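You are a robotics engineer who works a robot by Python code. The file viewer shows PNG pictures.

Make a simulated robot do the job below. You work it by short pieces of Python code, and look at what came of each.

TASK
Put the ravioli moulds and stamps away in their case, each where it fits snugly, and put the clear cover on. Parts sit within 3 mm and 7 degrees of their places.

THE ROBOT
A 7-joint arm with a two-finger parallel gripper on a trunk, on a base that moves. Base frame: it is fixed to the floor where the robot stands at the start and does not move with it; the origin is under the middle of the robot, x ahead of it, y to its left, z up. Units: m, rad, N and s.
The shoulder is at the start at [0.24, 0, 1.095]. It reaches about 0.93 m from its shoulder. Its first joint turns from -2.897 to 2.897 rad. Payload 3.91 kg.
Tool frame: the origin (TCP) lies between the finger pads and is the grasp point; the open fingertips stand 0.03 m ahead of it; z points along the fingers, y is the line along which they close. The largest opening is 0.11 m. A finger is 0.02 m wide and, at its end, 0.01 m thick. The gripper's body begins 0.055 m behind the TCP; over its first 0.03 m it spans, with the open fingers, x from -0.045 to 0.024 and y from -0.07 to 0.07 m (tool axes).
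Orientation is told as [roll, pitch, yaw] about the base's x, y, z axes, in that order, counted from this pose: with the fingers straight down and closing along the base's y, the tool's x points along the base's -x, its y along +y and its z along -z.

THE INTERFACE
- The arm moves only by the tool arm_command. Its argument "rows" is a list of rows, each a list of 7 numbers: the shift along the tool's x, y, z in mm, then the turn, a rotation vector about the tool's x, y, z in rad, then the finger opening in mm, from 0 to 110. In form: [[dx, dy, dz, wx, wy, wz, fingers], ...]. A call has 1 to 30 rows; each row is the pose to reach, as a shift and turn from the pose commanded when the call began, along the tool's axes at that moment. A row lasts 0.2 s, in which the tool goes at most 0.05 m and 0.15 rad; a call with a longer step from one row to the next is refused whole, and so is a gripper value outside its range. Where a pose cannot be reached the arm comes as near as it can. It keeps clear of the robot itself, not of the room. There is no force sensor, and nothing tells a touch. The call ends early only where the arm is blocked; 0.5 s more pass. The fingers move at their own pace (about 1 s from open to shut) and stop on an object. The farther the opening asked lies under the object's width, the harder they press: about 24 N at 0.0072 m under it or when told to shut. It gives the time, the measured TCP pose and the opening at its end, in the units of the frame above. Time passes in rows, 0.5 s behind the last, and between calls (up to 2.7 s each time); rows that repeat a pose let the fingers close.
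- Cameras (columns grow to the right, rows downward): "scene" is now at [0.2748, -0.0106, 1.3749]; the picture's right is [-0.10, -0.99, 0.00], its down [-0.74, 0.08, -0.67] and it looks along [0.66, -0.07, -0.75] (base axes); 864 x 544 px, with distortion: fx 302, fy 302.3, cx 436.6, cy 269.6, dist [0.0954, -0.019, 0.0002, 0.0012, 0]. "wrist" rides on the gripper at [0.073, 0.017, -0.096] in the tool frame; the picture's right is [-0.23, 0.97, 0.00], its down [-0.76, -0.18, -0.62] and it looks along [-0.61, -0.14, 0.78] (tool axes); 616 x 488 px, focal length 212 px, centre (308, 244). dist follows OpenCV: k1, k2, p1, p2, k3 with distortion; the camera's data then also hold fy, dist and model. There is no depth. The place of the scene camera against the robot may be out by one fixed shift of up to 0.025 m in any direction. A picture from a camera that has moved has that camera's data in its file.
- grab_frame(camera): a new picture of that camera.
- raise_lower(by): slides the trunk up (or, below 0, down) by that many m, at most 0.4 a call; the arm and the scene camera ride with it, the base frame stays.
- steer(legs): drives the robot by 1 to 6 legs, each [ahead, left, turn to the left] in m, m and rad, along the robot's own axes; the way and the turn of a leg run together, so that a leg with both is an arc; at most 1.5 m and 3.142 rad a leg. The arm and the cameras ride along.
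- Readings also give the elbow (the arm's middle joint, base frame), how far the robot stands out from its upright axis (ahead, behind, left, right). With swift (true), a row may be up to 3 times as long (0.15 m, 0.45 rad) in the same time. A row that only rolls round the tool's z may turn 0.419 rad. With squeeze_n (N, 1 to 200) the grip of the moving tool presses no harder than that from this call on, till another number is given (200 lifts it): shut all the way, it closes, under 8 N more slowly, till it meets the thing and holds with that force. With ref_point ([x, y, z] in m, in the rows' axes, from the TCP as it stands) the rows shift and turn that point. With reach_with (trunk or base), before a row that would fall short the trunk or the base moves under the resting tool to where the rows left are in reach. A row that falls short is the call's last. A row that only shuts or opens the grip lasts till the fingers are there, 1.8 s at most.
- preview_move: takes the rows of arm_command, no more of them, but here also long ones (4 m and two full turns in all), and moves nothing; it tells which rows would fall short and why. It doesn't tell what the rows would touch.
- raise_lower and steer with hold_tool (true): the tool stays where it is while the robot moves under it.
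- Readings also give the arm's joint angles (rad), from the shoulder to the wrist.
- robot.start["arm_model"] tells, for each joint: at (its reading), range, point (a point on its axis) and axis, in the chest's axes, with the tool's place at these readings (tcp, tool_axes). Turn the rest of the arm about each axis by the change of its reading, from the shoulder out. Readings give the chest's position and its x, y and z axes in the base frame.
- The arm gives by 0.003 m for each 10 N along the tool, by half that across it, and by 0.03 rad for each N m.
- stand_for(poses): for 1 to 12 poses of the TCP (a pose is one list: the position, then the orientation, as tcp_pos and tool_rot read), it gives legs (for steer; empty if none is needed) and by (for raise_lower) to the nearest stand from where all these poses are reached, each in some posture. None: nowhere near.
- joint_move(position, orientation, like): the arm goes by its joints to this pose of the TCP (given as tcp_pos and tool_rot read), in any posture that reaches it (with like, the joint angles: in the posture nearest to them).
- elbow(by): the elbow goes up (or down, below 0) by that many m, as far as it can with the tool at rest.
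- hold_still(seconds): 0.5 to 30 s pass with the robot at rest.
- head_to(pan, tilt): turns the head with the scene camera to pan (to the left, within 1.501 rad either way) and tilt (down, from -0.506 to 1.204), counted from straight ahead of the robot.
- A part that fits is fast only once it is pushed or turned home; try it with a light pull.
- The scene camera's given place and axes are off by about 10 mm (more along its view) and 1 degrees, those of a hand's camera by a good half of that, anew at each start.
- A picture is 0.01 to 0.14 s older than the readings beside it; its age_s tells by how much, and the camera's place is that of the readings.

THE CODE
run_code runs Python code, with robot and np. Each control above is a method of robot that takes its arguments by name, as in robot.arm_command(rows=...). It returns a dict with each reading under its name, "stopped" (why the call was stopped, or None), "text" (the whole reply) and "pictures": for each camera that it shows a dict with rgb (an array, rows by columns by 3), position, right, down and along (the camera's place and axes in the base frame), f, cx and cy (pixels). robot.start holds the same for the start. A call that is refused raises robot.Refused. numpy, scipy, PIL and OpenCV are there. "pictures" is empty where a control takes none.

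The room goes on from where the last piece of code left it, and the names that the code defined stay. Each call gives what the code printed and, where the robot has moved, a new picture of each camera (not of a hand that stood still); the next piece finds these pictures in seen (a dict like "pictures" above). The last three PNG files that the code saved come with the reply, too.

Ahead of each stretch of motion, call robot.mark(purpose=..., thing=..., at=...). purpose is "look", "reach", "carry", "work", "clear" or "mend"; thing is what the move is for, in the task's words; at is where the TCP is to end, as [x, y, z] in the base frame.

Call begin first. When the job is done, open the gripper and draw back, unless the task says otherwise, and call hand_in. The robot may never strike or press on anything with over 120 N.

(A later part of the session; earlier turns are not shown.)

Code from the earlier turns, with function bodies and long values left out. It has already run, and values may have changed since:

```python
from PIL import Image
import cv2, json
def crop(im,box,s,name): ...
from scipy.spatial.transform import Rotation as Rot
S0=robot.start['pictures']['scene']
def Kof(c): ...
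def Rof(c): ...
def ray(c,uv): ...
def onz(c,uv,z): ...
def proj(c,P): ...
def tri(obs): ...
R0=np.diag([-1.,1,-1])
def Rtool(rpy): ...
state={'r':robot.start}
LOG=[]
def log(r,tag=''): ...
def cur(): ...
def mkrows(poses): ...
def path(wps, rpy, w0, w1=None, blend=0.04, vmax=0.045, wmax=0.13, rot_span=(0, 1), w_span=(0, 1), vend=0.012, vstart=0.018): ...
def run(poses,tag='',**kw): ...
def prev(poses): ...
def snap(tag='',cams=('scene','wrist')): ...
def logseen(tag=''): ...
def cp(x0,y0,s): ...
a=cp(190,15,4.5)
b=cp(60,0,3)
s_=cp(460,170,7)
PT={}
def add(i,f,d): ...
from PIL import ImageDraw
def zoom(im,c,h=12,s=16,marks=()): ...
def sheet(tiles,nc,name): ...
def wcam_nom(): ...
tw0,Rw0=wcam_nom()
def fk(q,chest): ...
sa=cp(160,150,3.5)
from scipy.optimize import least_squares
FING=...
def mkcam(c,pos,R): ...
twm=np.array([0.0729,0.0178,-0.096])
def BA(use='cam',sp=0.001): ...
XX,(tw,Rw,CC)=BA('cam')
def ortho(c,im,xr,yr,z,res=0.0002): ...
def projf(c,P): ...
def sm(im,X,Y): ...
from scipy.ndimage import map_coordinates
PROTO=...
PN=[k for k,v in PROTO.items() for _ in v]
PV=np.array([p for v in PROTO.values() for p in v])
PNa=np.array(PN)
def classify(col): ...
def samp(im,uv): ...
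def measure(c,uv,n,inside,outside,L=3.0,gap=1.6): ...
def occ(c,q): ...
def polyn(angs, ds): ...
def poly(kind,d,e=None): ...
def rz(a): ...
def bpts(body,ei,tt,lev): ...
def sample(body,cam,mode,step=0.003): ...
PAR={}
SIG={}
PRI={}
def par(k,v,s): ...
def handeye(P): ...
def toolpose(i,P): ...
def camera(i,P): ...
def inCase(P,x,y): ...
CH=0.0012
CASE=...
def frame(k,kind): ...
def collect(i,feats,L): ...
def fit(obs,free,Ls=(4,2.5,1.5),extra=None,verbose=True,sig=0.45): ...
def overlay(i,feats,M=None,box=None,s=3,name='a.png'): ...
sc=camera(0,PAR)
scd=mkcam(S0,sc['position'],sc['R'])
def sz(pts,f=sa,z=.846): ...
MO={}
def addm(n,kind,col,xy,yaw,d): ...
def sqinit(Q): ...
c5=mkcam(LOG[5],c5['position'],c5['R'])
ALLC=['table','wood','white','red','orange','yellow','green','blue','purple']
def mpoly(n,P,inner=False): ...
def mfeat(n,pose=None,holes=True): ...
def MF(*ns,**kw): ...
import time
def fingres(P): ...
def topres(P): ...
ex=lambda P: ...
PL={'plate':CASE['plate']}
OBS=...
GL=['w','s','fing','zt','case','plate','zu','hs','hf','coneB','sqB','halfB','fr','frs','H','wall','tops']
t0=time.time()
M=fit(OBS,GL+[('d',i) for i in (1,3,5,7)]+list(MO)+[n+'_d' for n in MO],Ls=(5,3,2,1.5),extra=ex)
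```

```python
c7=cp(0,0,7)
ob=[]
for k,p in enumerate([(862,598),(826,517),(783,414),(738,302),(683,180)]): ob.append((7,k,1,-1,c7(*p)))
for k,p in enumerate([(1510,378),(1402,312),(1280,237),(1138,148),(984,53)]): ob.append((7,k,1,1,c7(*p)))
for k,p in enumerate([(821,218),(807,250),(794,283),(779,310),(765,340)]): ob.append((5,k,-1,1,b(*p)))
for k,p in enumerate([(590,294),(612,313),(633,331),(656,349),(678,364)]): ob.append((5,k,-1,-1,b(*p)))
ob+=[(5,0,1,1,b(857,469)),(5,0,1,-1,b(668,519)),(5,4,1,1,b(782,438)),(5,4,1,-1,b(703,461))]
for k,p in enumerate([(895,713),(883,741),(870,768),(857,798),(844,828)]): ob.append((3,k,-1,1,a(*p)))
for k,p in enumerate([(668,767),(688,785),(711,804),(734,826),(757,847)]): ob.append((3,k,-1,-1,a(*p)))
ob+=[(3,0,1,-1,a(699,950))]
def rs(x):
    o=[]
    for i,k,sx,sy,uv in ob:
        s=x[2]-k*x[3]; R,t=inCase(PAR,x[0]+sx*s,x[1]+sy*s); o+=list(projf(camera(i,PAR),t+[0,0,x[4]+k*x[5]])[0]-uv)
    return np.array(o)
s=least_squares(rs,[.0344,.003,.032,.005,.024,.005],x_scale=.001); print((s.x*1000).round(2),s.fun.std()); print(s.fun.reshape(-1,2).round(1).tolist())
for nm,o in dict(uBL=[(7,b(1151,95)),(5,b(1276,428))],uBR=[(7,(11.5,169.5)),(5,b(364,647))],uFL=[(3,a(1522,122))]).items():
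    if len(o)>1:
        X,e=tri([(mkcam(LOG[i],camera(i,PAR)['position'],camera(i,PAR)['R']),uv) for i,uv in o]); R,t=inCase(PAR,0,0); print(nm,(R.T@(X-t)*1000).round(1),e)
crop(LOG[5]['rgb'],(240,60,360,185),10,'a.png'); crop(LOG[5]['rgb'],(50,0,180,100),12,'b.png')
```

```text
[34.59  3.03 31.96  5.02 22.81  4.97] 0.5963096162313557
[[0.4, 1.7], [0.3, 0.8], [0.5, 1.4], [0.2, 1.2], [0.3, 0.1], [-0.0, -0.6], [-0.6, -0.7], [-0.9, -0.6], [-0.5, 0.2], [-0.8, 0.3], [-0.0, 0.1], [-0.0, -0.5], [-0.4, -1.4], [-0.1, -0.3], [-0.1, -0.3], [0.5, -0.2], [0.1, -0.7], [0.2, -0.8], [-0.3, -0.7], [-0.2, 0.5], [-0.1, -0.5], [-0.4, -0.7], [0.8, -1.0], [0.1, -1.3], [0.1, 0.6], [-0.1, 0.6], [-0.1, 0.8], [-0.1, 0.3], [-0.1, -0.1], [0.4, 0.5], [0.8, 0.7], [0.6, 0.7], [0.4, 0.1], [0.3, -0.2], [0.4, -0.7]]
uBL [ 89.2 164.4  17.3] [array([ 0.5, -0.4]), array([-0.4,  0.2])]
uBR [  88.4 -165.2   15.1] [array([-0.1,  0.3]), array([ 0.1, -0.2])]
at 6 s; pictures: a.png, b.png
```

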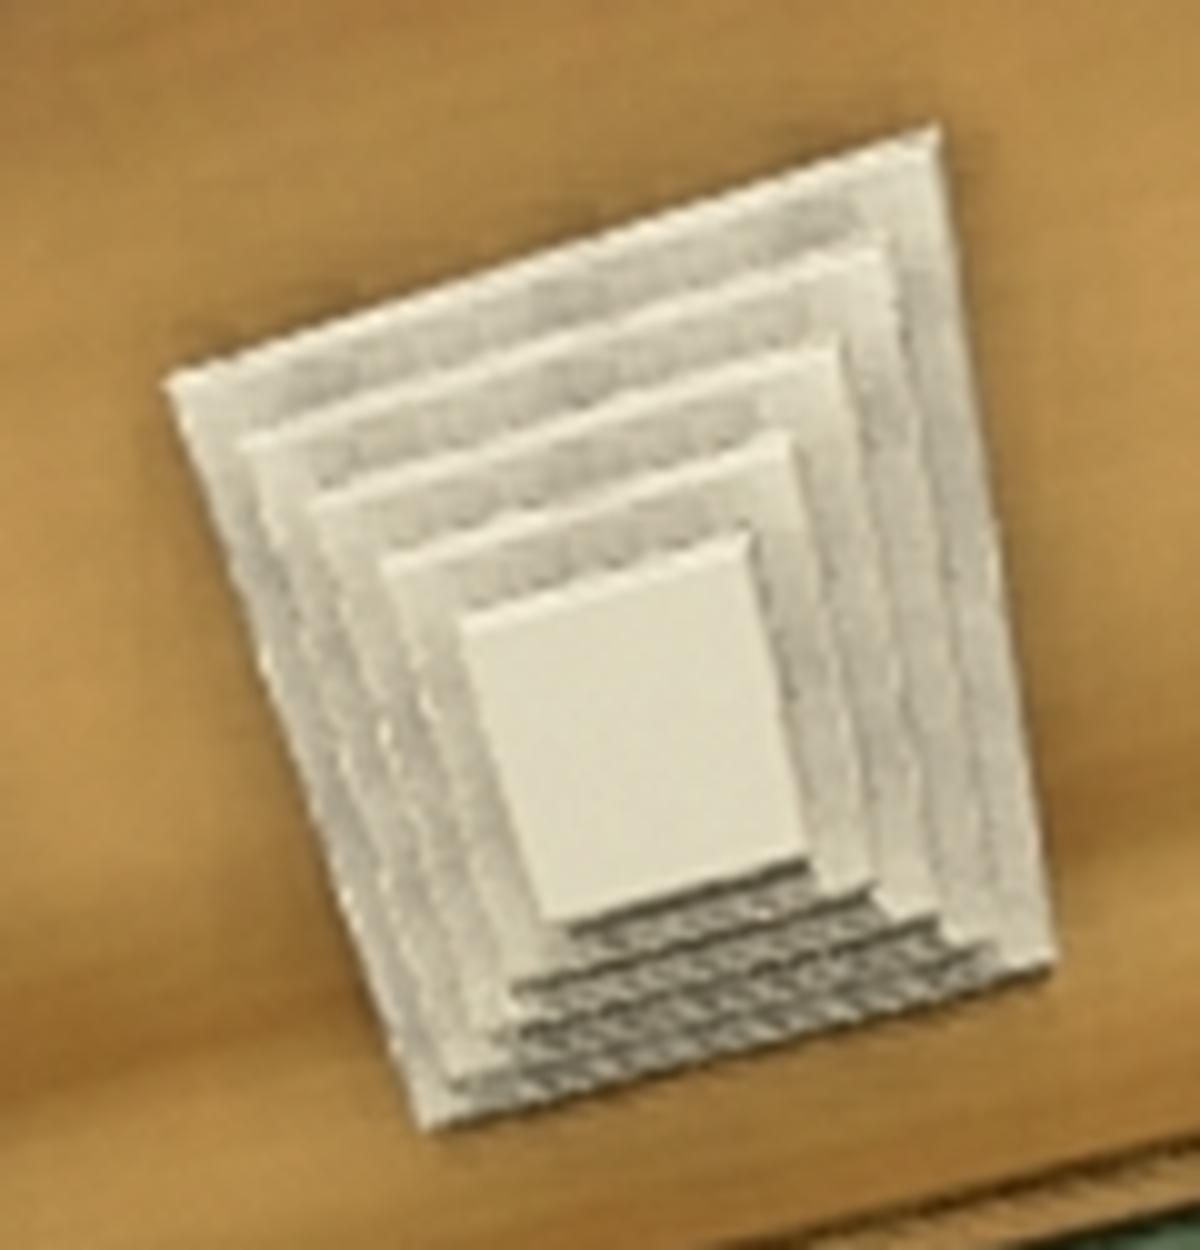

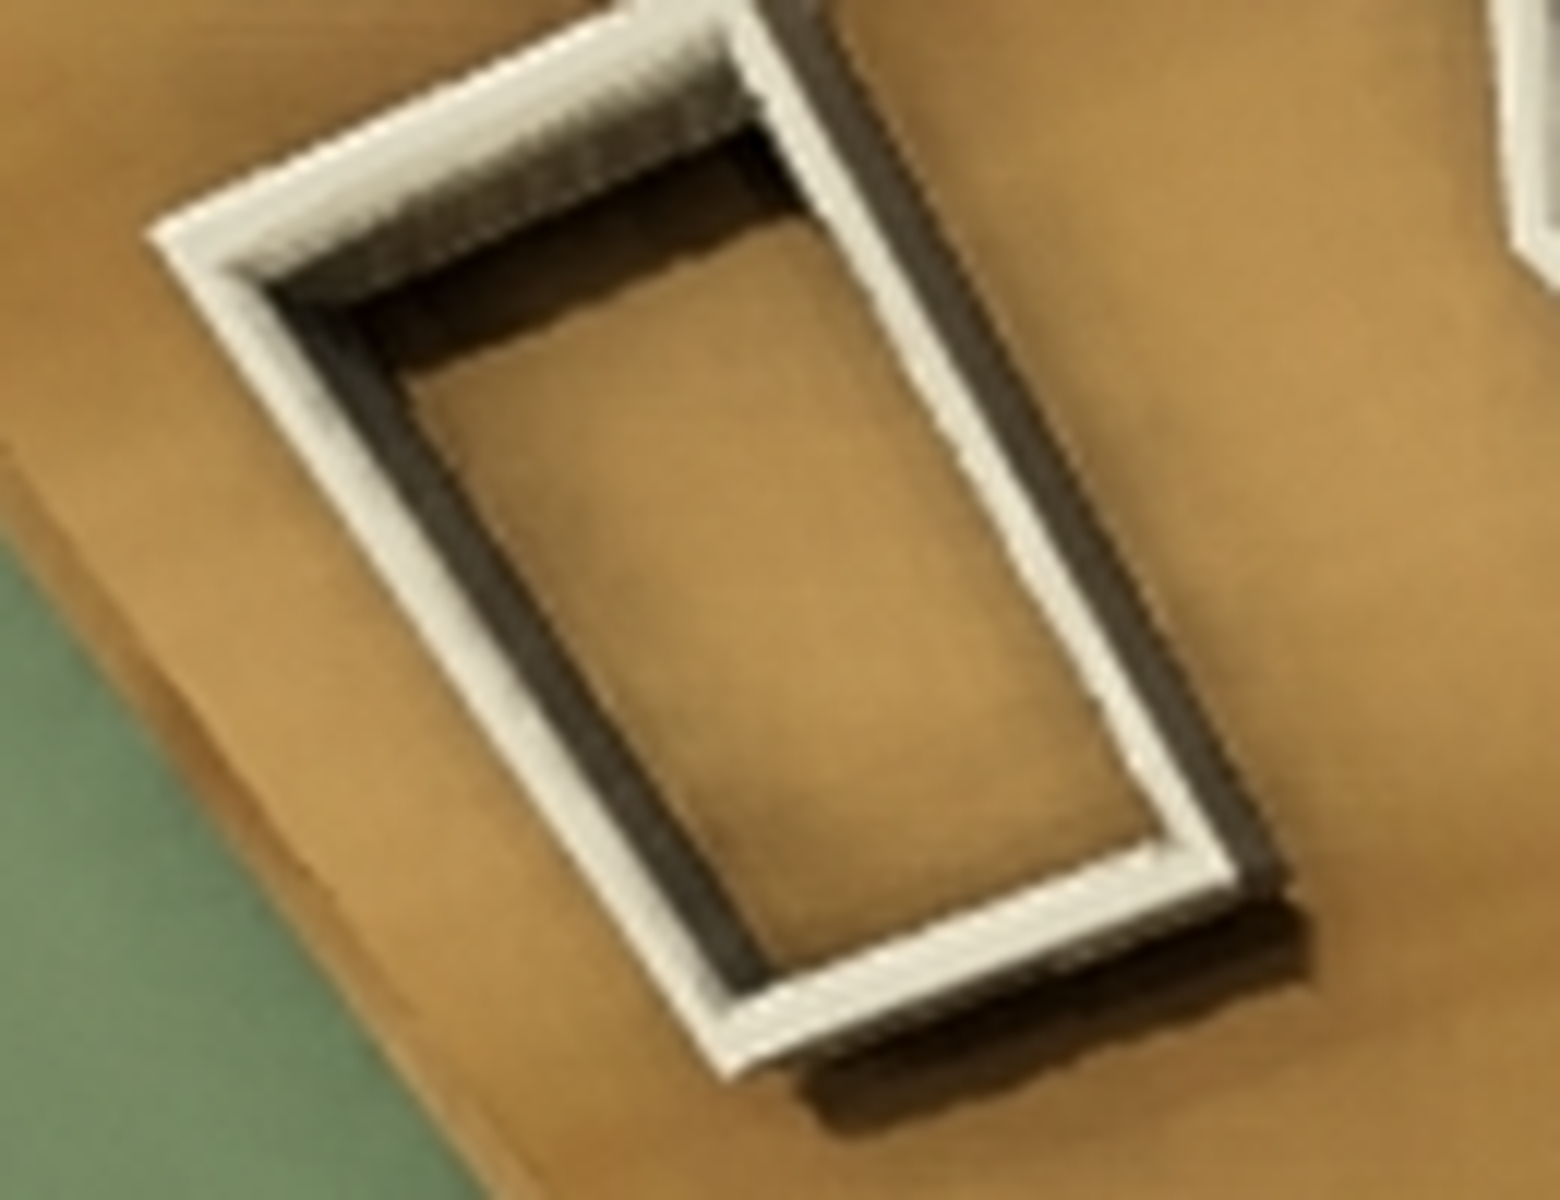

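```python
PAR['zu'][:]=.0195; PAR['hs'][:]=.005; PAR['hf'][:]=.0068; CH=.0013
for k in ('zu','hs','hf'): PRI[k]=PAR[k].copy()
SIG['zu'][:]=.001; SIG['hs'][:]=.0001
for k in ('coneB','sqB','halfB'): CASE[k]=(CASE[k][0],'top','bright',['wood','white','orange','yellow'],0.003)
M=fit({i:CASE for i in (3,5,7)},['coneB','sqB','halfB','zu','hf'],Ls=(2,1.5))
print(topres(PAR).round(1))
o=[0,0,0]
print(robot.stand_for(poses=[[1.04,-.362,.857]+o,[1.045,.086,.857]+o,[1.054,-.16,.857]+o,[.753,-.553,.857]+o,[.87,.30,.95]+o,[.73,-.22,.9]+o,[.73,.054,.857]+o])['text'])
print(robot.stand_for(poses=[[1.04,-.362,.857]+o,[1.045,.086,.857]+o,[1.054,-.16,.857]+o,[.753,-.553,.857]+o,[.87,.30,.95]+o,[.614,.021,.857]+o,[.59,.11,.88]+o,[.653,.335,.857]+o])['text'])
```

```text
3 plate:123/0.10 coneB:47/0.16 sqB:53/0.13 halfB:56/0.15 fr_tri:54/0.08 fr_round:32/0.17 fr_hex:48/0.06 fr_square:52/0.09
5 plate:78/0.07 coneB:60/0.16 sqB:68/0.11 halfB:58/0.12 fr_round:6/0.47 fr_hex:25/0.10 fr_square:47/0.07
7 plate:22/0.16 coneB:13/0.35 sqB:39/0.23 halfB:18/0.72
coneB [34.6, 107.9, 36.1] +- [0.1, 0.1, 0.1]
sqB [34.5, 2.9, 32.1] +- [0.1, 0.1, 0.0]
halfB [25.3, -105.9, 14.0, 20.4] +- [0.3, 0.1, 0.3, 0.5]
zu [19.5] +- [0.1]
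hf [6.8] +- [0.2]
[ 1.1  1.  -1.1  1.8  0.6  1.1 -0.7  0.3  1.1  2.1  1.7  0.1  1.2  1.5
 -0.3 -0.5  1.2  0.2 -0.1  1.5]
legs: [[0.3, -0.075, 0.0]]
by: -0.2
legs: [[0.375, -0.225, 0.0]]
by: -0.2
at 6 s; pictures: scene, wrist
```

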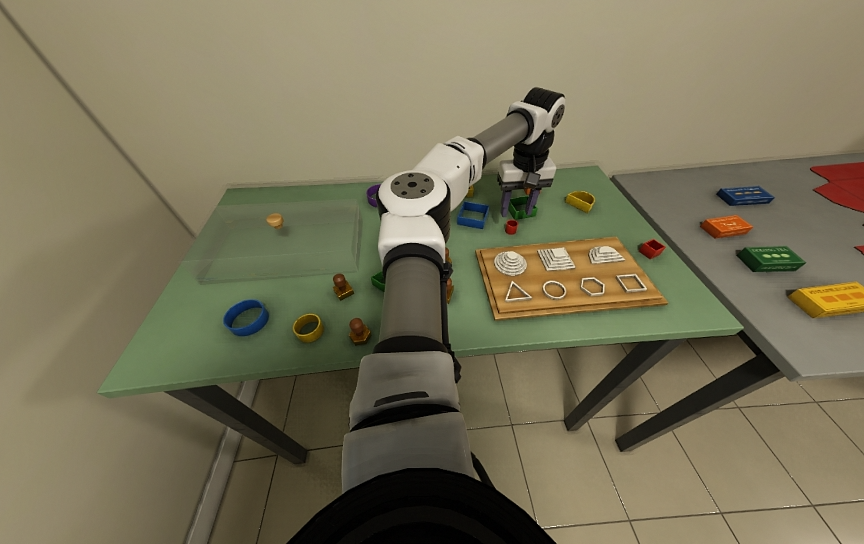

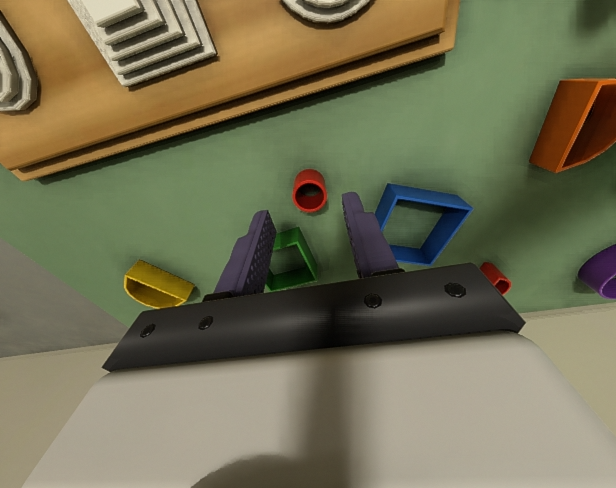

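```python
# keep track of the commanded pose
Cp,CR=np.array([0.3136,-0.5315,1.080]),Rtool([0,0,0])
for (pm,rm),tg in zip([([0.3136,-0.5323,1.08],[-.002,0,0]),([0.6594,-0.3872,1.0097],[-.002,.002,-.002]),([0.7758,-0.3287,0.9553],[-.002,.002,-.002])],[(0.66,-0.385,1.01),(0.775,-0.33,0.955),(0.864,-0.259,0.905)]):
    Rm=Rtool(rm); Cp=Cp+CR@Rm.T@(np.array(tg)-pm); CR=CR@Rm.T@Rtool([0,0,0]); print(Cp.round(4),Rot.from_matrix(CR@R0).as_euler('xyz').round(4))
CMD={'p':Cp,'R':CR,'w':50}
def cur(): return CMD['p'].copy(),CMD['R'].copy()
HIST=[]
def rpyof(R): return Rot.from_matrix(R@R0).as_euler('xyz')
def run(poses,tag='',**kw):
    assert len(poses)<=30,len(poses)
    q0=np.array(state['r']['joint angles'])
    r=robot.arm_command(rows=mkrows(poses),**kw); log(r,tag)
    CMD.update(p=poses[-1][0].copy(),R=poses[-1][1].copy(),w=poses[-1][2])
    e=np.array(r['tcp_pos'])-CMD['p']; er=Rot.from_matrix(Rtool(r['tool_rot'])@CMD['R'].T).as_rotvec()
    HIST.append(dict(tag=tag,poses=poses,r={k:v for k,v in r.items() if k!='pictures'},q0=q0,e=e,er=er))
    print(tag,'n',len(poses),'t',r['time'],'stopped',r['stopped'],'tcp',r['tcp_pos'],'err',np.round(e*1000,1),np.round(er*1000,0),'w',r['gripper_width'],'q',r['joint angles'],'chest z',r['chest position'][2])
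    if r['stopped'] or 'short' in r['text']: print(r['text'])
    return r
def grip(w,n=1): return [(CMD['p'].copy(),CMD['R'].copy(),w)]*n
def wsnap(tag=''): 
    i=snap(tag,('wrist',))[0]; par(('d',i),np.zeros(6),[.0008]*3+[.0018]*3); HIST[-1]['img']=i; return i
tgt=np.r_[PAR['R0'][:2],0.857]
robot.mark(purpose='reach',thing='small red round mould',at=tgt.tolist())
ps=path([tgt],[0,0,0],50,42,vend=0.008); ps+=[(ps[-1][0],ps[-1][1],0)]
r=run(ps,'gripR0',squeeze_n=12)
i=wsnap('gripR0'); print(i,toolpose(i,PAR)[0])
```

```text
[ 0.66   -0.3841  1.0103] [0.002 0.    0.   ]
[ 0.7756 -0.3264  0.9561] [ 0.004 -0.002  0.002]
[ 0.8637 -0.2561  0.9065] [ 0.006 -0.004  0.004]
gripR0 n 4 t 8.9 stopped None tcp [0.8686, -0.2591, 0.8593] err [ 1.2 -1.9  2.3] [-5. -2.  5.] w 0.0274 q [-0.056, 1.525, 1.587, 0.89, 1.593, 1.527, 2.302] chest z 1.0947
8 [ 0.8687856  -0.25964225  0.85865269]
at 9 s; pictures: scene, wrist
```

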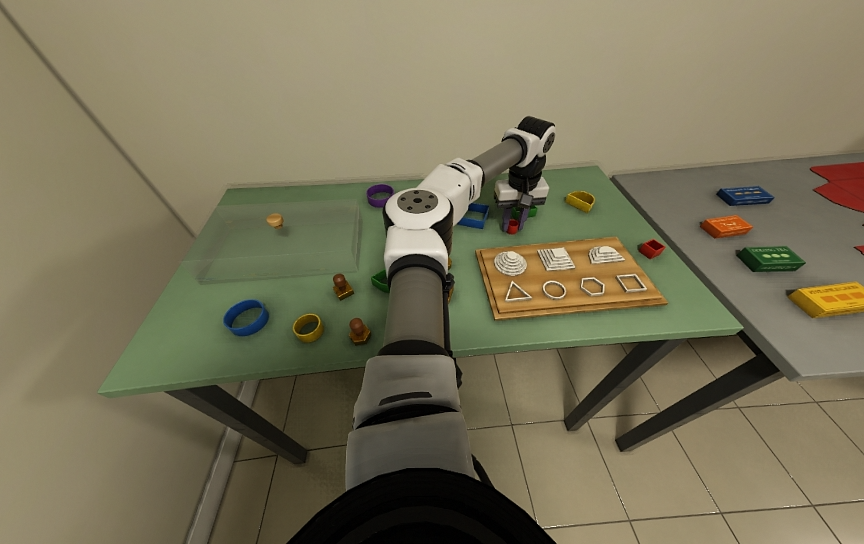

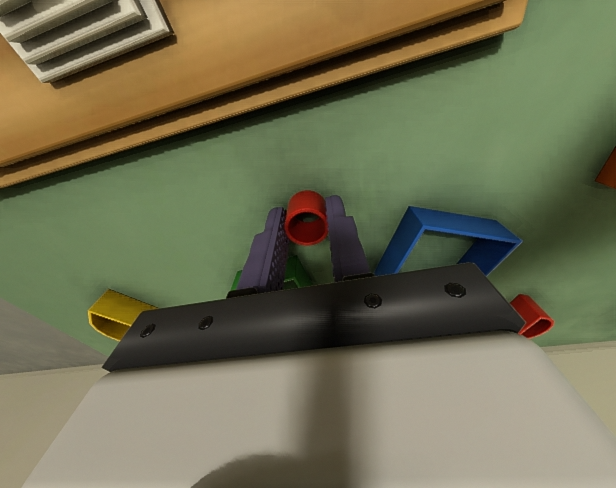

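```python
OFF={'p':np.array([.0003,-.0023,.001]),'r':np.array([-.0045,0,0])}
def cmdfor(p,R): return np.array(p)-OFF['p'],rpyof(Rot.from_rotvec(-OFF['r']).as_matrix()@R)
ONTABLE=set(MO); PLACED=[]
HAND={}
def inview(i,n,mg=10):
    cam=camera(i,PAR); P=np.r_[PAR[n][:2],.83]; q=(P-cam['position'])@cam['R']; u=projf(cam,P)[0]
    return q[2]>.03 and -mg<u[0]<616+mg and -mg<u[1]<330 and np.linalg.norm(q)<.5
def aftergrip(n,i,show=True):
    ONTABLE.discard(n)
    others=[m for m in ONTABLE if inview(i,m)]
    tp,Rt=toolpose(i,PAR); 
    # the fingers centre the part along their line
    g=np.r_[PAR[n][:2],tp[2]]-tp
    if MO[n]['kind']!='half': PAR[n][:2]-=(Rt[:,1]*(g@Rt[:,1]))[:2]
    PRI[n]=PAR[n].copy(); SIG[n][:2]=.004
    f={**MF(n),**CASE,**MF(*others)}
    M=fit({i:f},[('d',i),n,n+'_d'],Ls=(5,2.5,1.5))
    tp,Rt=toolpose(i,PAR)
    HAND['R0']=Rt.T@rz(PAR[n][2]); HAND['n']=n
    par('h',np.r_[Rt.T@(np.r_[PAR[n][:2],PAR['zt'][0]]-tp),0,0,0],[.0015,.001,.0005,.006,.01,.02 if MO[n]['kind']!='round' else 1e-4]); print('in hand',(PAR['h']*1000).round(1))
    if show: overlay(i,f,M,name='a.png')
def heldpose(i):
    def f(P):
        tp,Rt=toolpose(i,P); return Rt@HAND['R0']@Rot.from_rotvec(P['h'][3:]).as_matrix(),tp+Rt@P['h'][:3]
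    return f
def seat(n,P=None):
    P=P or PAR; k=int(n[1]); key,N=dict(R=('coneB',6),S=('sqB',5),D=('halfB',4))[n[0]]
    R,t=inCase(P,*P[key][:2]); return R,t+[0,0,P['zu'][0]+(N-1-k)*P['hs'][0]]
def toolfor(Rp,tp_):
    # tool pose that puts the held part at (Rp, tp_)
    Rh=HAND['R0']@Rot.from_rotvec(PAR['h'][3:]).as_matrix(); Rt=Rp@Rh.T; return tp_-Rt@PAR['h'][:3],Rt
def target(n,dz,toolyaw):
    R,t=seat(n); kind=MO[n]['kind']; p,Rt=toolfor(R,t+[0,0,dz]); y=rpyof(Rt)[2]
    d=toolyaw-y
    if kind=='square': d=np.round(d/(np.pi/2))*np.pi/2
    if kind=='half': d=0
    return toolfor(R@rz(d),t+[0,0,dz])
aftergrip('R0',8)
p,Rt=target('R0',0.012,0); print(p,rpyof(Rt))
pc,rc=cmdfor(p,Rt)
robot.mark(purpose='carry',thing='small red round mould',at=p.tolist())
ps=path([CMD['p']+[0,0,.075],pc+[0,0,.018],pc],rc,0,blend=[.05,.02],vend=.008)
r=run(ps,'hoverR0'); i=wsnap('hoverR0')
```

```text
8 R0:21/0.10 R0h:12/0.19 plate:18/0.49 sqB:26/0.22 S4:55/0.13 S4h:30/0.09 D0:20/0.47 D0h:3/0.18 S3:11/0.11 S3h:2/0.82 D2:38/0.42 D2h:9/0.39
('d', 8) [-1.5, 0.5, 0.7, -1.3, -3.1, 1.5] +- [0.1, 0.1, 0.1, 0.5, 0.8, 0.4]
R0 [868.3, -259.3, -0.0] +- [0.1, 0.2, 0.1]
R0_d [14.3] +- [0.1]
in hand [-0.9 -0.  39.3  0.   0.   0. ]
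[ 0.73377548 -0.21834999  0.91581022] [-4.56434749e-03 -3.98028365e-03 -4.33680869e-19]
hoverR0 n 7 t 10.8 stopped None tcp [0.7356, -0.2144, 0.9155] err [2.1 1.6 0.7] [-5.  2.  5.] w 0.0274 q [-0.422, 1.569, 1.515, 1.658, 1.567, 1.623, 1.902] chest z 1.0997
at 11 s; pictures: scene, wrist, a.png
```

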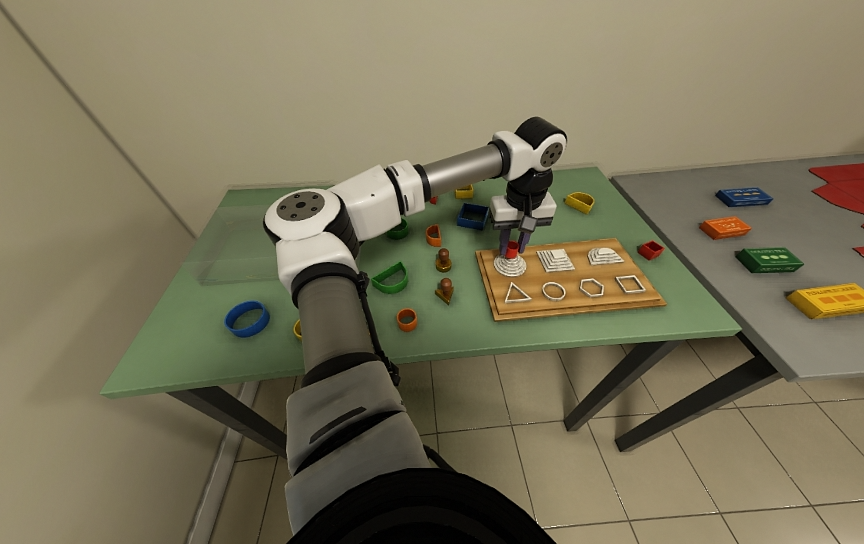

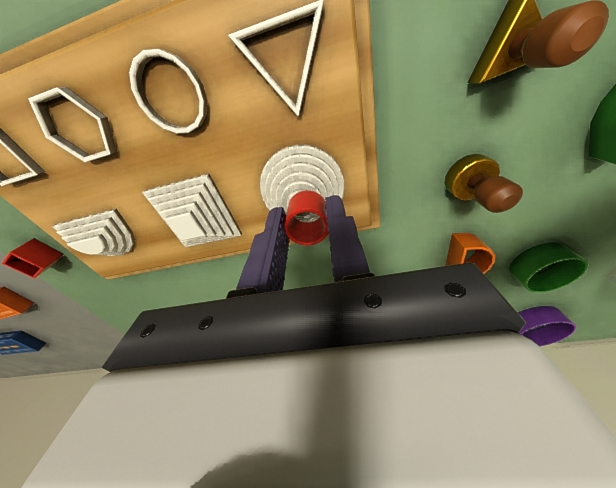

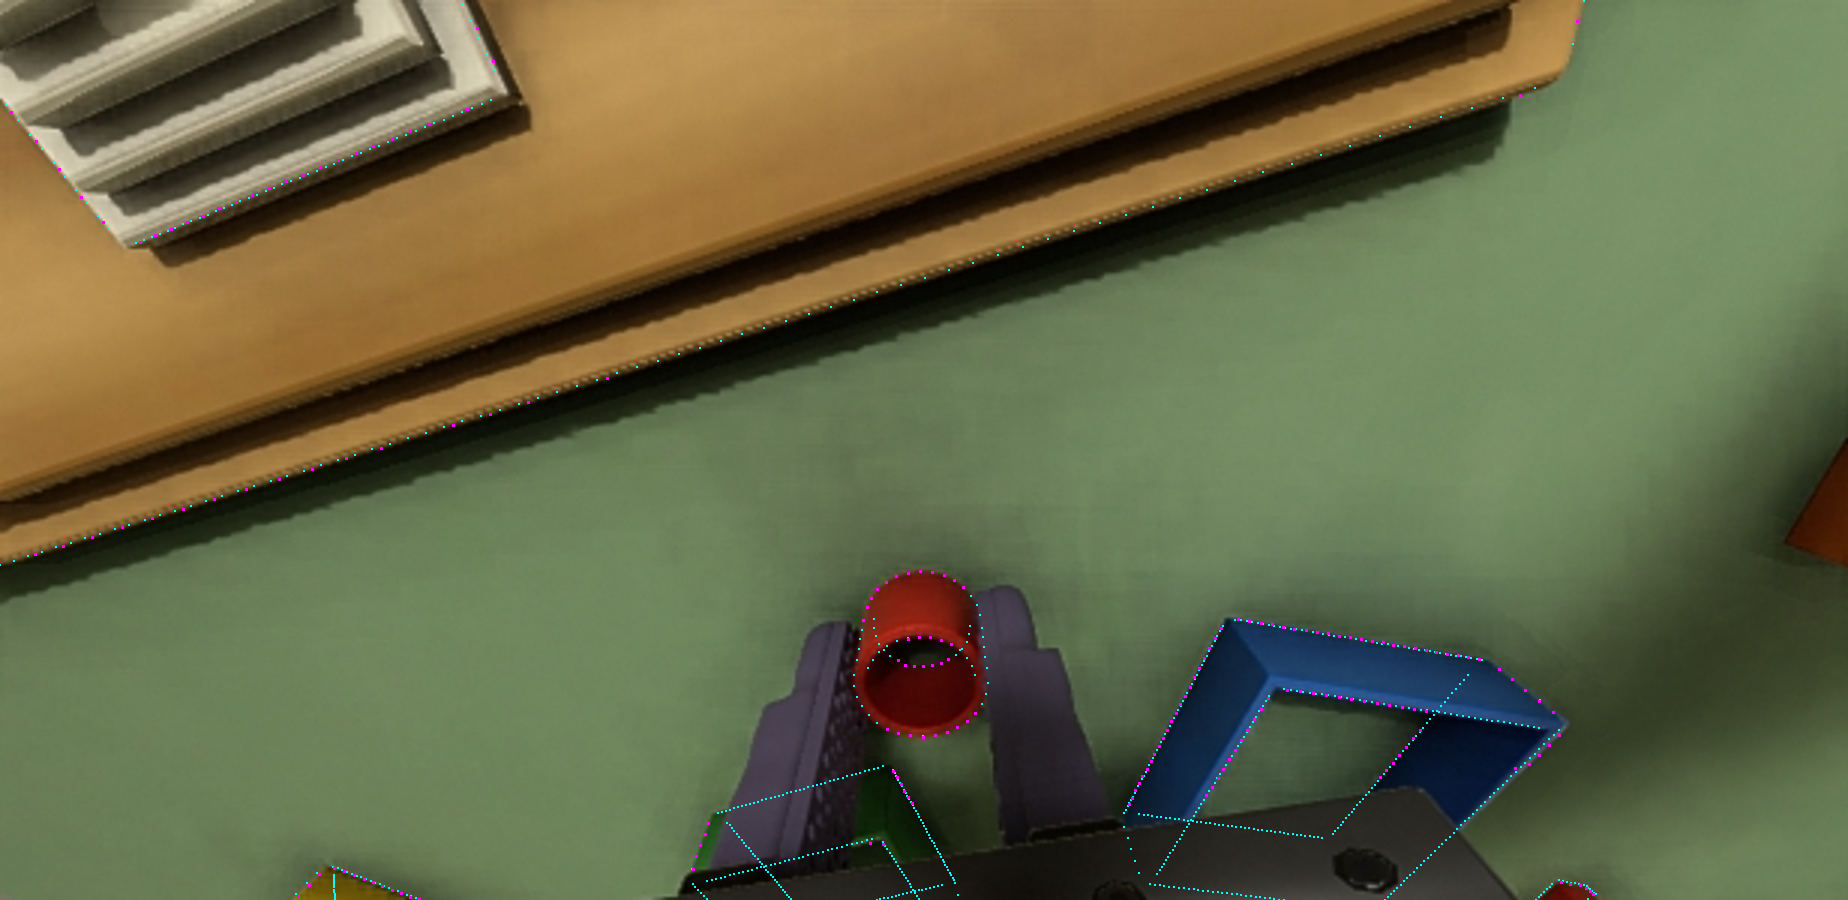

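```python
def placedfeat():
    f={}
    for m in PLACED: f.update(mfeat(m,pose=lambda P,m=m:(rz(P[m][2]),np.r_[P[m][:2],seat(m,P)[1][2]]),holes=False))
    return f
def hoverfit(n,i,show=True,box=(130,60,490,290),s=5,toolyaw=0,Ls=(5,2.5,1.5)):
    SIG[('d',i)][:3]=.0015
    f={**CASE,**mfeat(n,pose=heldpose(i))}
    M=fit({i:f},[('d',i),'h'],Ls=Ls)
    Rp,tp_=heldpose(i)(PAR); Rs,ts=seat(n)
    e=tp_-ts; rv=Rot.from_matrix(Rp@Rs.T).as_euler('xyz')
    sym=dict(round=1e-9,square=np.pi/2,half=2*np.pi,tri=2*np.pi/3,hex=np.pi/3)[MO[n]['kind']]; rv[2]=(rv[2]+sym/2)%sym-sym/2
    print('PART minus SEAT mm',(e*1000).round(1),'rot mrad',(rv*1000).round(0),' tool minus cmd',((toolpose(i,PAR)[0]-CMD['p'])*1000).round(1))
    if show: overlay(i,f,M,box,s,'a.png')
    return e,rv
e,rv=hoverfit('R0',i)
```

```text
9 plate:73/0.51 coneB:38/0.22 sqB:84/0.24 halfB:49/0.19 fr_tri:52/0.26 fr_round:32/0.32 fr_hex:48/0.07 fr_square:21/0.18 R0:21/0.10 R0h:18/0.18
('d', 9) [-0.9, 0.5, 0.5, 0.0, 1.1, 0.4] +- [0.1, 0.1, 0.2, 0.9, 1.1, 0.4]
h [-0.9, 0.0, 39.2, -0.6, -4.9, -0.0] +- [0.3, 0.2, 0.4, 5.5, 6.3, 0.1]
PART minus SEAT mm [ 0.2  4.9 13.3] rot mrad [ 2. -0. -0.]  tool minus cmd [0.7 2.5 2.2]
at 11 s; pictures: a.png
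```

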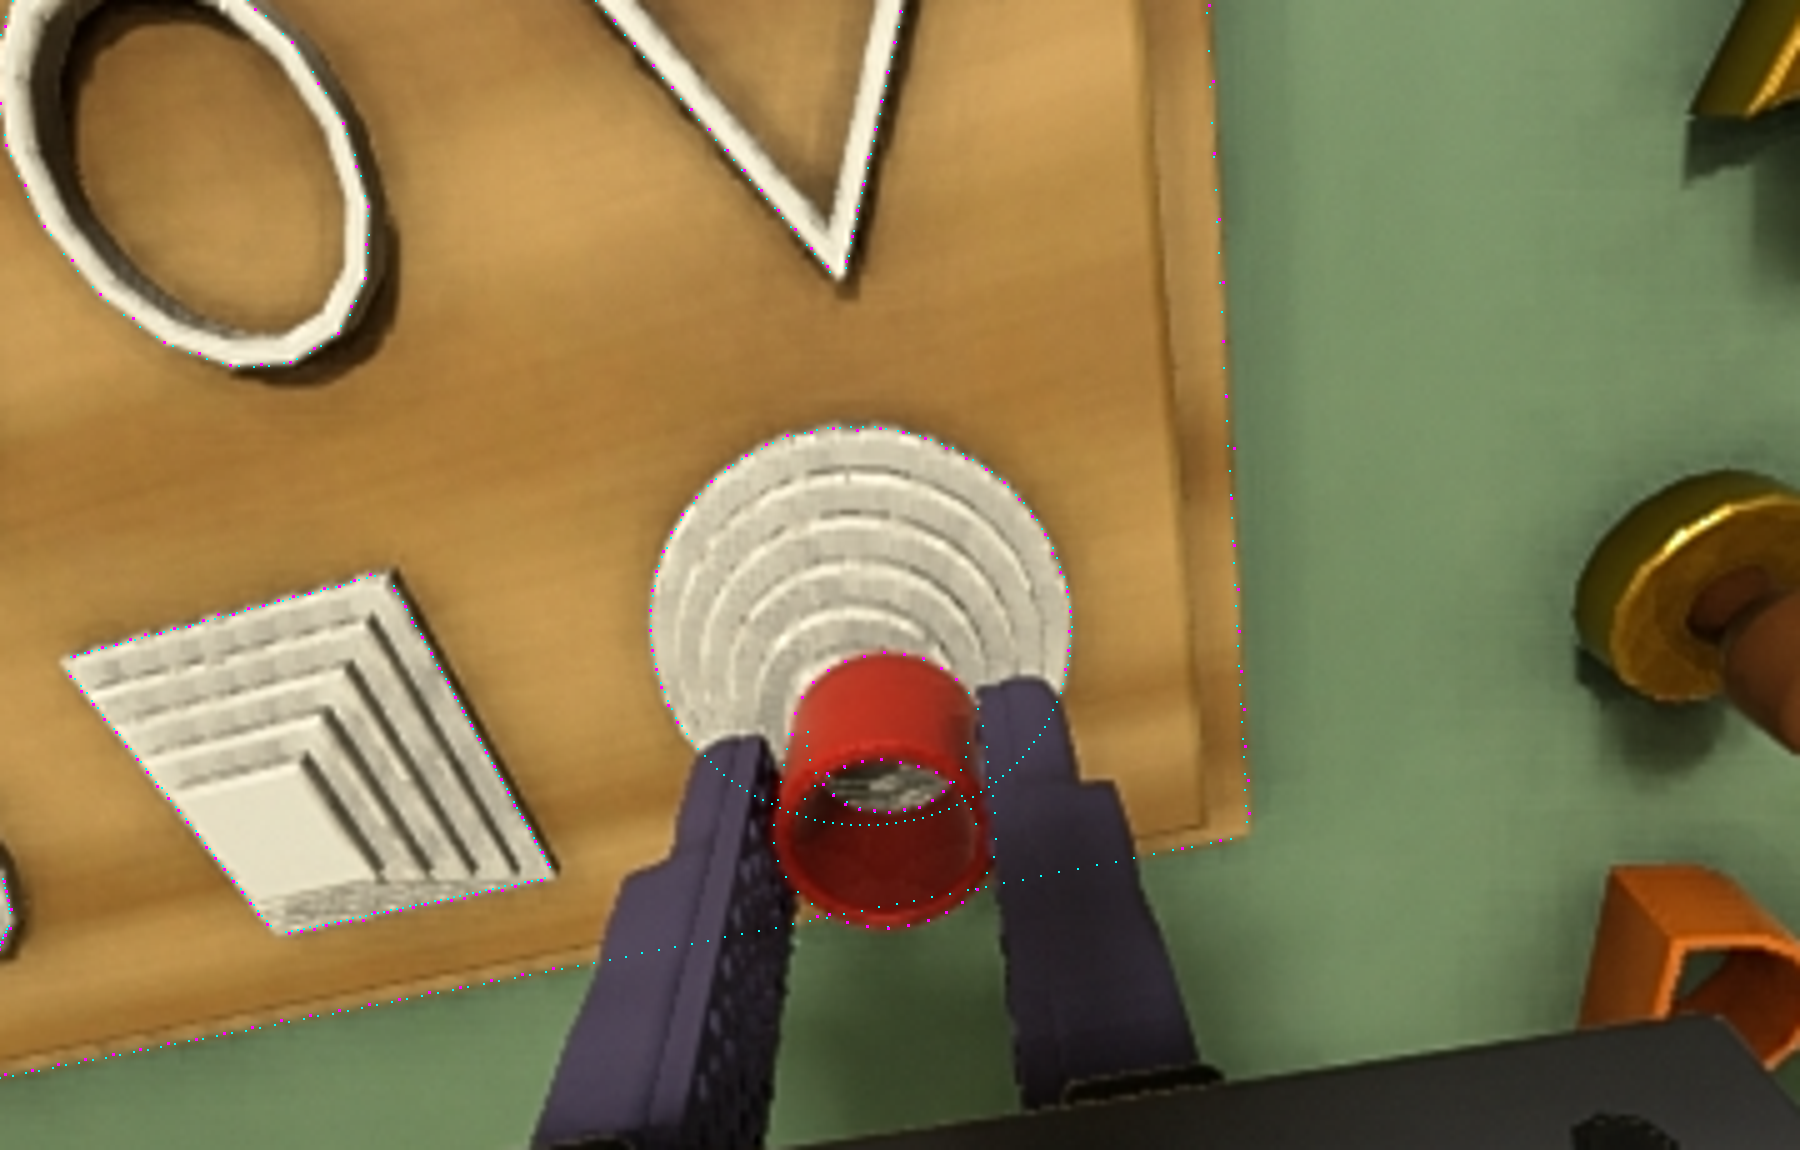

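```python
t0=time.time()
OB={3:{**CASE,**MF('D1','R3',holes=False)},5:{**CASE,**MF('S0','D1','S4',holes=False)},7:{**CASE,**MF('S4','D1','D2',holes=False)},8:{**CASE,**MF('S4','D2',holes=False)},9:{**CASE,**MF('S0','D1','R3',holes=False)}}
SIG[('d',9)][:3]=.0008
M=fit(OB,['w','fing','zt','case','plate','zu','hf','coneB','sqB','halfB','fr','frs','H']+[('d',i) for i in OB]+['S0','D1','S4','D2','R3','S0_d','D1_d','S4_d','D2_d','R3_d'],Ls=(2.5,1.5),extra=fingres); print(time.time()-t0)
e,rv=hoverfit('R0',9,box=(0,0,450,290),s=4)
```

```text
3 plate:123/0.12 coneB:47/0.20 sqB:53/0.12 halfB:55/0.16 fr_tri:54/0.14 fr_round:32/0.17 fr_hex:48/0.11 fr_square:52/0.11 D1:58/0.17 R3:30/0.21
5 plate:78/0.14 coneB:60/0.13 sqB:68/0.14 halfB:57/0.14 fr_round:6/0.46 fr_hex:25/0.10 fr_square:47/0.11 S0:46/0.35 D1:57/0.16 S4:48/0.08
7 plate:22/0.19 coneB:13/0.08 sqB:39/0.14 halfB:19/0.28 S4:65/0.10 D1:43/0.14 D2:50/0.14
8 plate:21/0.16 sqB:27/0.19 S4:55/0.09 D2:35/0.11
9 plate:73/0.33 coneB:38/0.15 sqB:84/0.14 halfB:47/0.14 fr_tri:52/0.05 fr_round:32/0.33 fr_hex:48/0.08 fr_square:21/0.15 S0:44/0.26 D1:31/0.13 R3:39/0.10
w [1.0, 1.2, -2.5, -1.6, -7.9, -3.2] +- [0.5, 0.3, 1.0, 1.6, 1.7, 1.6]
fing [-0.4, 0.7, 0.0] +- [0.1, 0.3, 0.7]
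zt [819.4] +- [1.3]
case [703.0, -327.6, 19.7] +- [0.6, 0.5, 2.1]
plate [99.6, 174.6, 10.5] +- [0.3, 0.5, 0.4]
zu [19.6] +- [0.4]
hf [6.2] +- [0.2]
coneB [34.6, 108.1, 36.2] +- [0.1, 0.3, 0.1]
sqB [34.6, 3.0, 32.2] +- [0.1, 0.2, 0.1]
halfB [25.6, -105.9, 14.3, 19.9] +- [0.2, 0.4, 0.2, 0.3]
fr [-52.3, 120.2, 40.0, -40.0, -120.1, -52.2] +- [0.2, 0.4, 0.2, 0.2, 0.4, 0.2]
frs [16.3, 22.7, 21.6, 20.3] +- [0.1, 0.1, 0.1, 0.1]
H [25.9] +- [0.2]
('d', 3) [0.4, 0.2, 0.1, 0.5, 0.9, 0.5] +- [0.6, 0.5, 0.5, 1.1, 1.3, 0.9]
('d', 5) [0.2, -0.1, 0.4, 0.7, -0.4, -0.1] +- [0.4, 0.4, 0.4, 1.0, 1.2, 0.8]
('d', 7) [0.5, -0.5, -0.5, 1.1, 0.6, -0.2] +- [0.4, 0.4, 0.4, 1.0, 1.4, 0.9]
('d', 8) [-0.7, 0.0, 0.4, -0.4, -0.7, 1.2] +- [0.5, 0.4, 0.4, 1.1, 1.4, 0.9]
('d', 9) [-0.4, 0.5, -0.3, -2.1, -0.3, -1.3] +- [0.4, 0.4, 0.4, 1.0, 1.3, 0.9]
S0 [753.3, -552.6, 377.4] +- [0.8, 1.1, 12.3]
D1 [862.0, -61.7, 1595.8] +- [0.9, 0.9, 5.9]
S4 [929.7, -168.2, -396.6] +- [1.0, 0.6, 3.6]
D2 [949.6, -467.1, -945.9] +- [1.1, 1.1, 13.2]
R3 [899.8, 39.1, -0.0] +- [1.2, 1.2, 0.1]
S0_d [14.9] +- [0.1]
D1_d [7.5] +- [0.2]
S4_d [35.5] +- [0.2]
D2_d [11.4] +- [0.3]
R3_d [28.4] +- [0.2]
45.659942865371704
9 plate:73/0.28 coneB:38/0.13 sqB:84/0.14 halfB:48/0.20 fr_tri:52/0.03 fr_round:32/0.31 fr_hex:48/0.06 fr_square:21/0.19 R0:21/0.23 R0h:18/0.21
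('d', 9) [-0.5, 0.4, -0.0, -0.2, -0.9, -1.2] +- [0.1, 0.1, 0.2, 0.9, 1.0, 0.4]
h [-1.0, 0.0, 39.6, -1.0, -14.8, -0.0] +- [0.3, 0.2, 0.4, 5.5, 6.3, 0.1]
PART minus SEAT mm [ 0.2  5.2 12.8] rot mrad [  2. -12.  -0.]  tool minus cmd [1.2 2.5 1.7]
at 11 s; pictures: a.png
```

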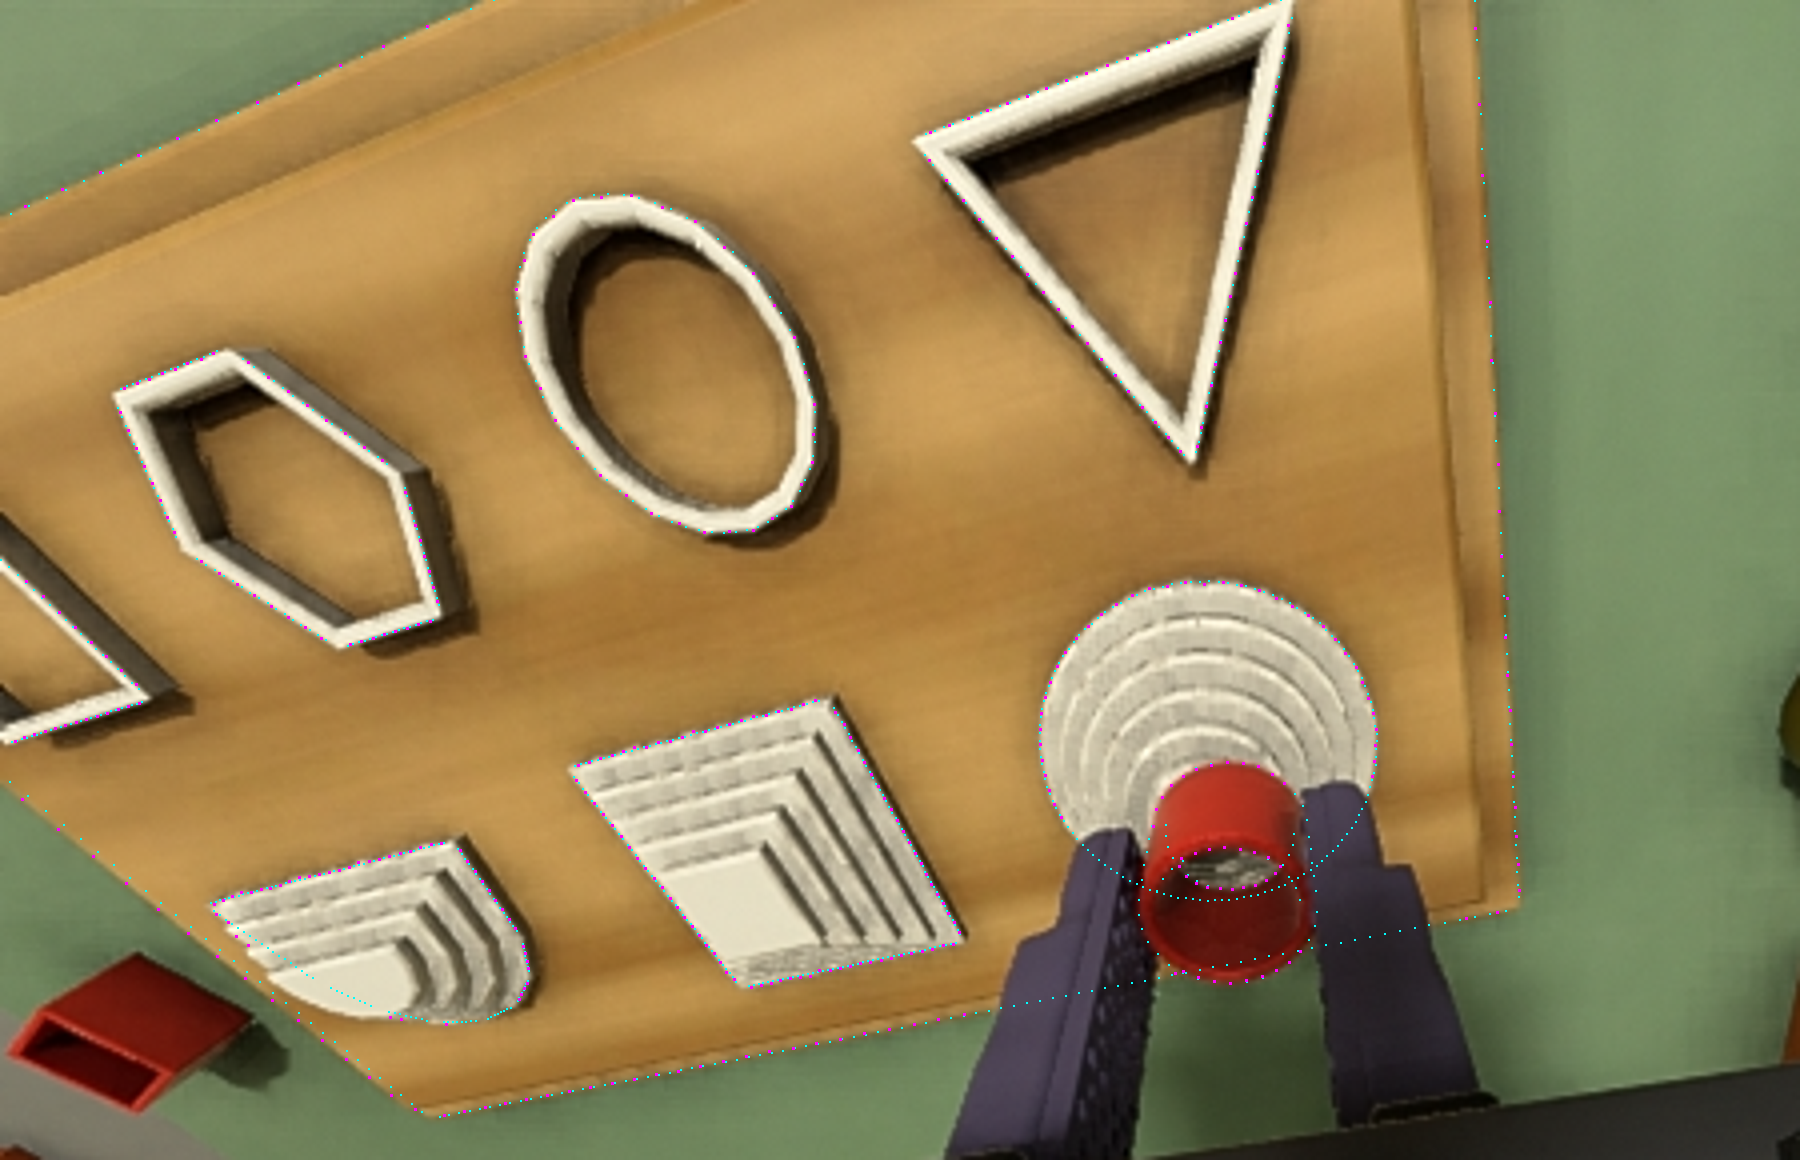

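```python
PAR['H'][:]=.0252; PRI['H'][:]=.0252
def nudge(d,dyaw=0,n=2):
    p0,R_=cur(); out=[]
    for k in range(1,n+1): out.append((p0+np.array(d)*k/n,rz(dyaw*k/n)@R_,CMD['w']))
    return out
robot.mark(purpose='carry',thing='small red round mould',at=(toolpose(9,PAR)[0]-e).tolist())
r=run(nudge([-e[0],-e[1],-.006]),'nudgeR0'); i=wsnap('nudgeR0'); e,rv=hoverfit('R0',i)
```

```text
nudgeR0 n 2 t 11.5 stopped None tcp [0.7347, -0.2213, 0.9101] err [ 1.4 -0.1  1.3] [-3.  4.  5.] w 0.0274 q [-0.405, 1.562, 1.525, 1.646, 1.576, 1.614, 1.897] chest z 1.0997
10 plate:72/0.24 coneB:39/0.11 sqB:83/0.12 halfB:47/0.15 fr_tri:48/0.06 fr_round:32/0.33 fr_hex:48/0.08 fr_square:20/0.12 R0:21/0.16 R0h:18/0.21
('d', 10) [-0.0, -0.0, -0.1, 1.6, -1.5, -0.2] +- [0.1, 0.1, 0.1, 0.8, 1.0, 0.4]
h [-0.9, 0.0, 39.2, -1.0, -7.9, -0.0] +- [0.3, 0.2, 0.4, 5.5, 6.4, 0.1]
PART minus SEAT mm [ 0.  -1.7  6. ] rot mrad [ 1. -5.  0.]  tool minus cmd [1.2 0.8 0.4]
at 12 s; pictures: scene, wrist, a.png
```

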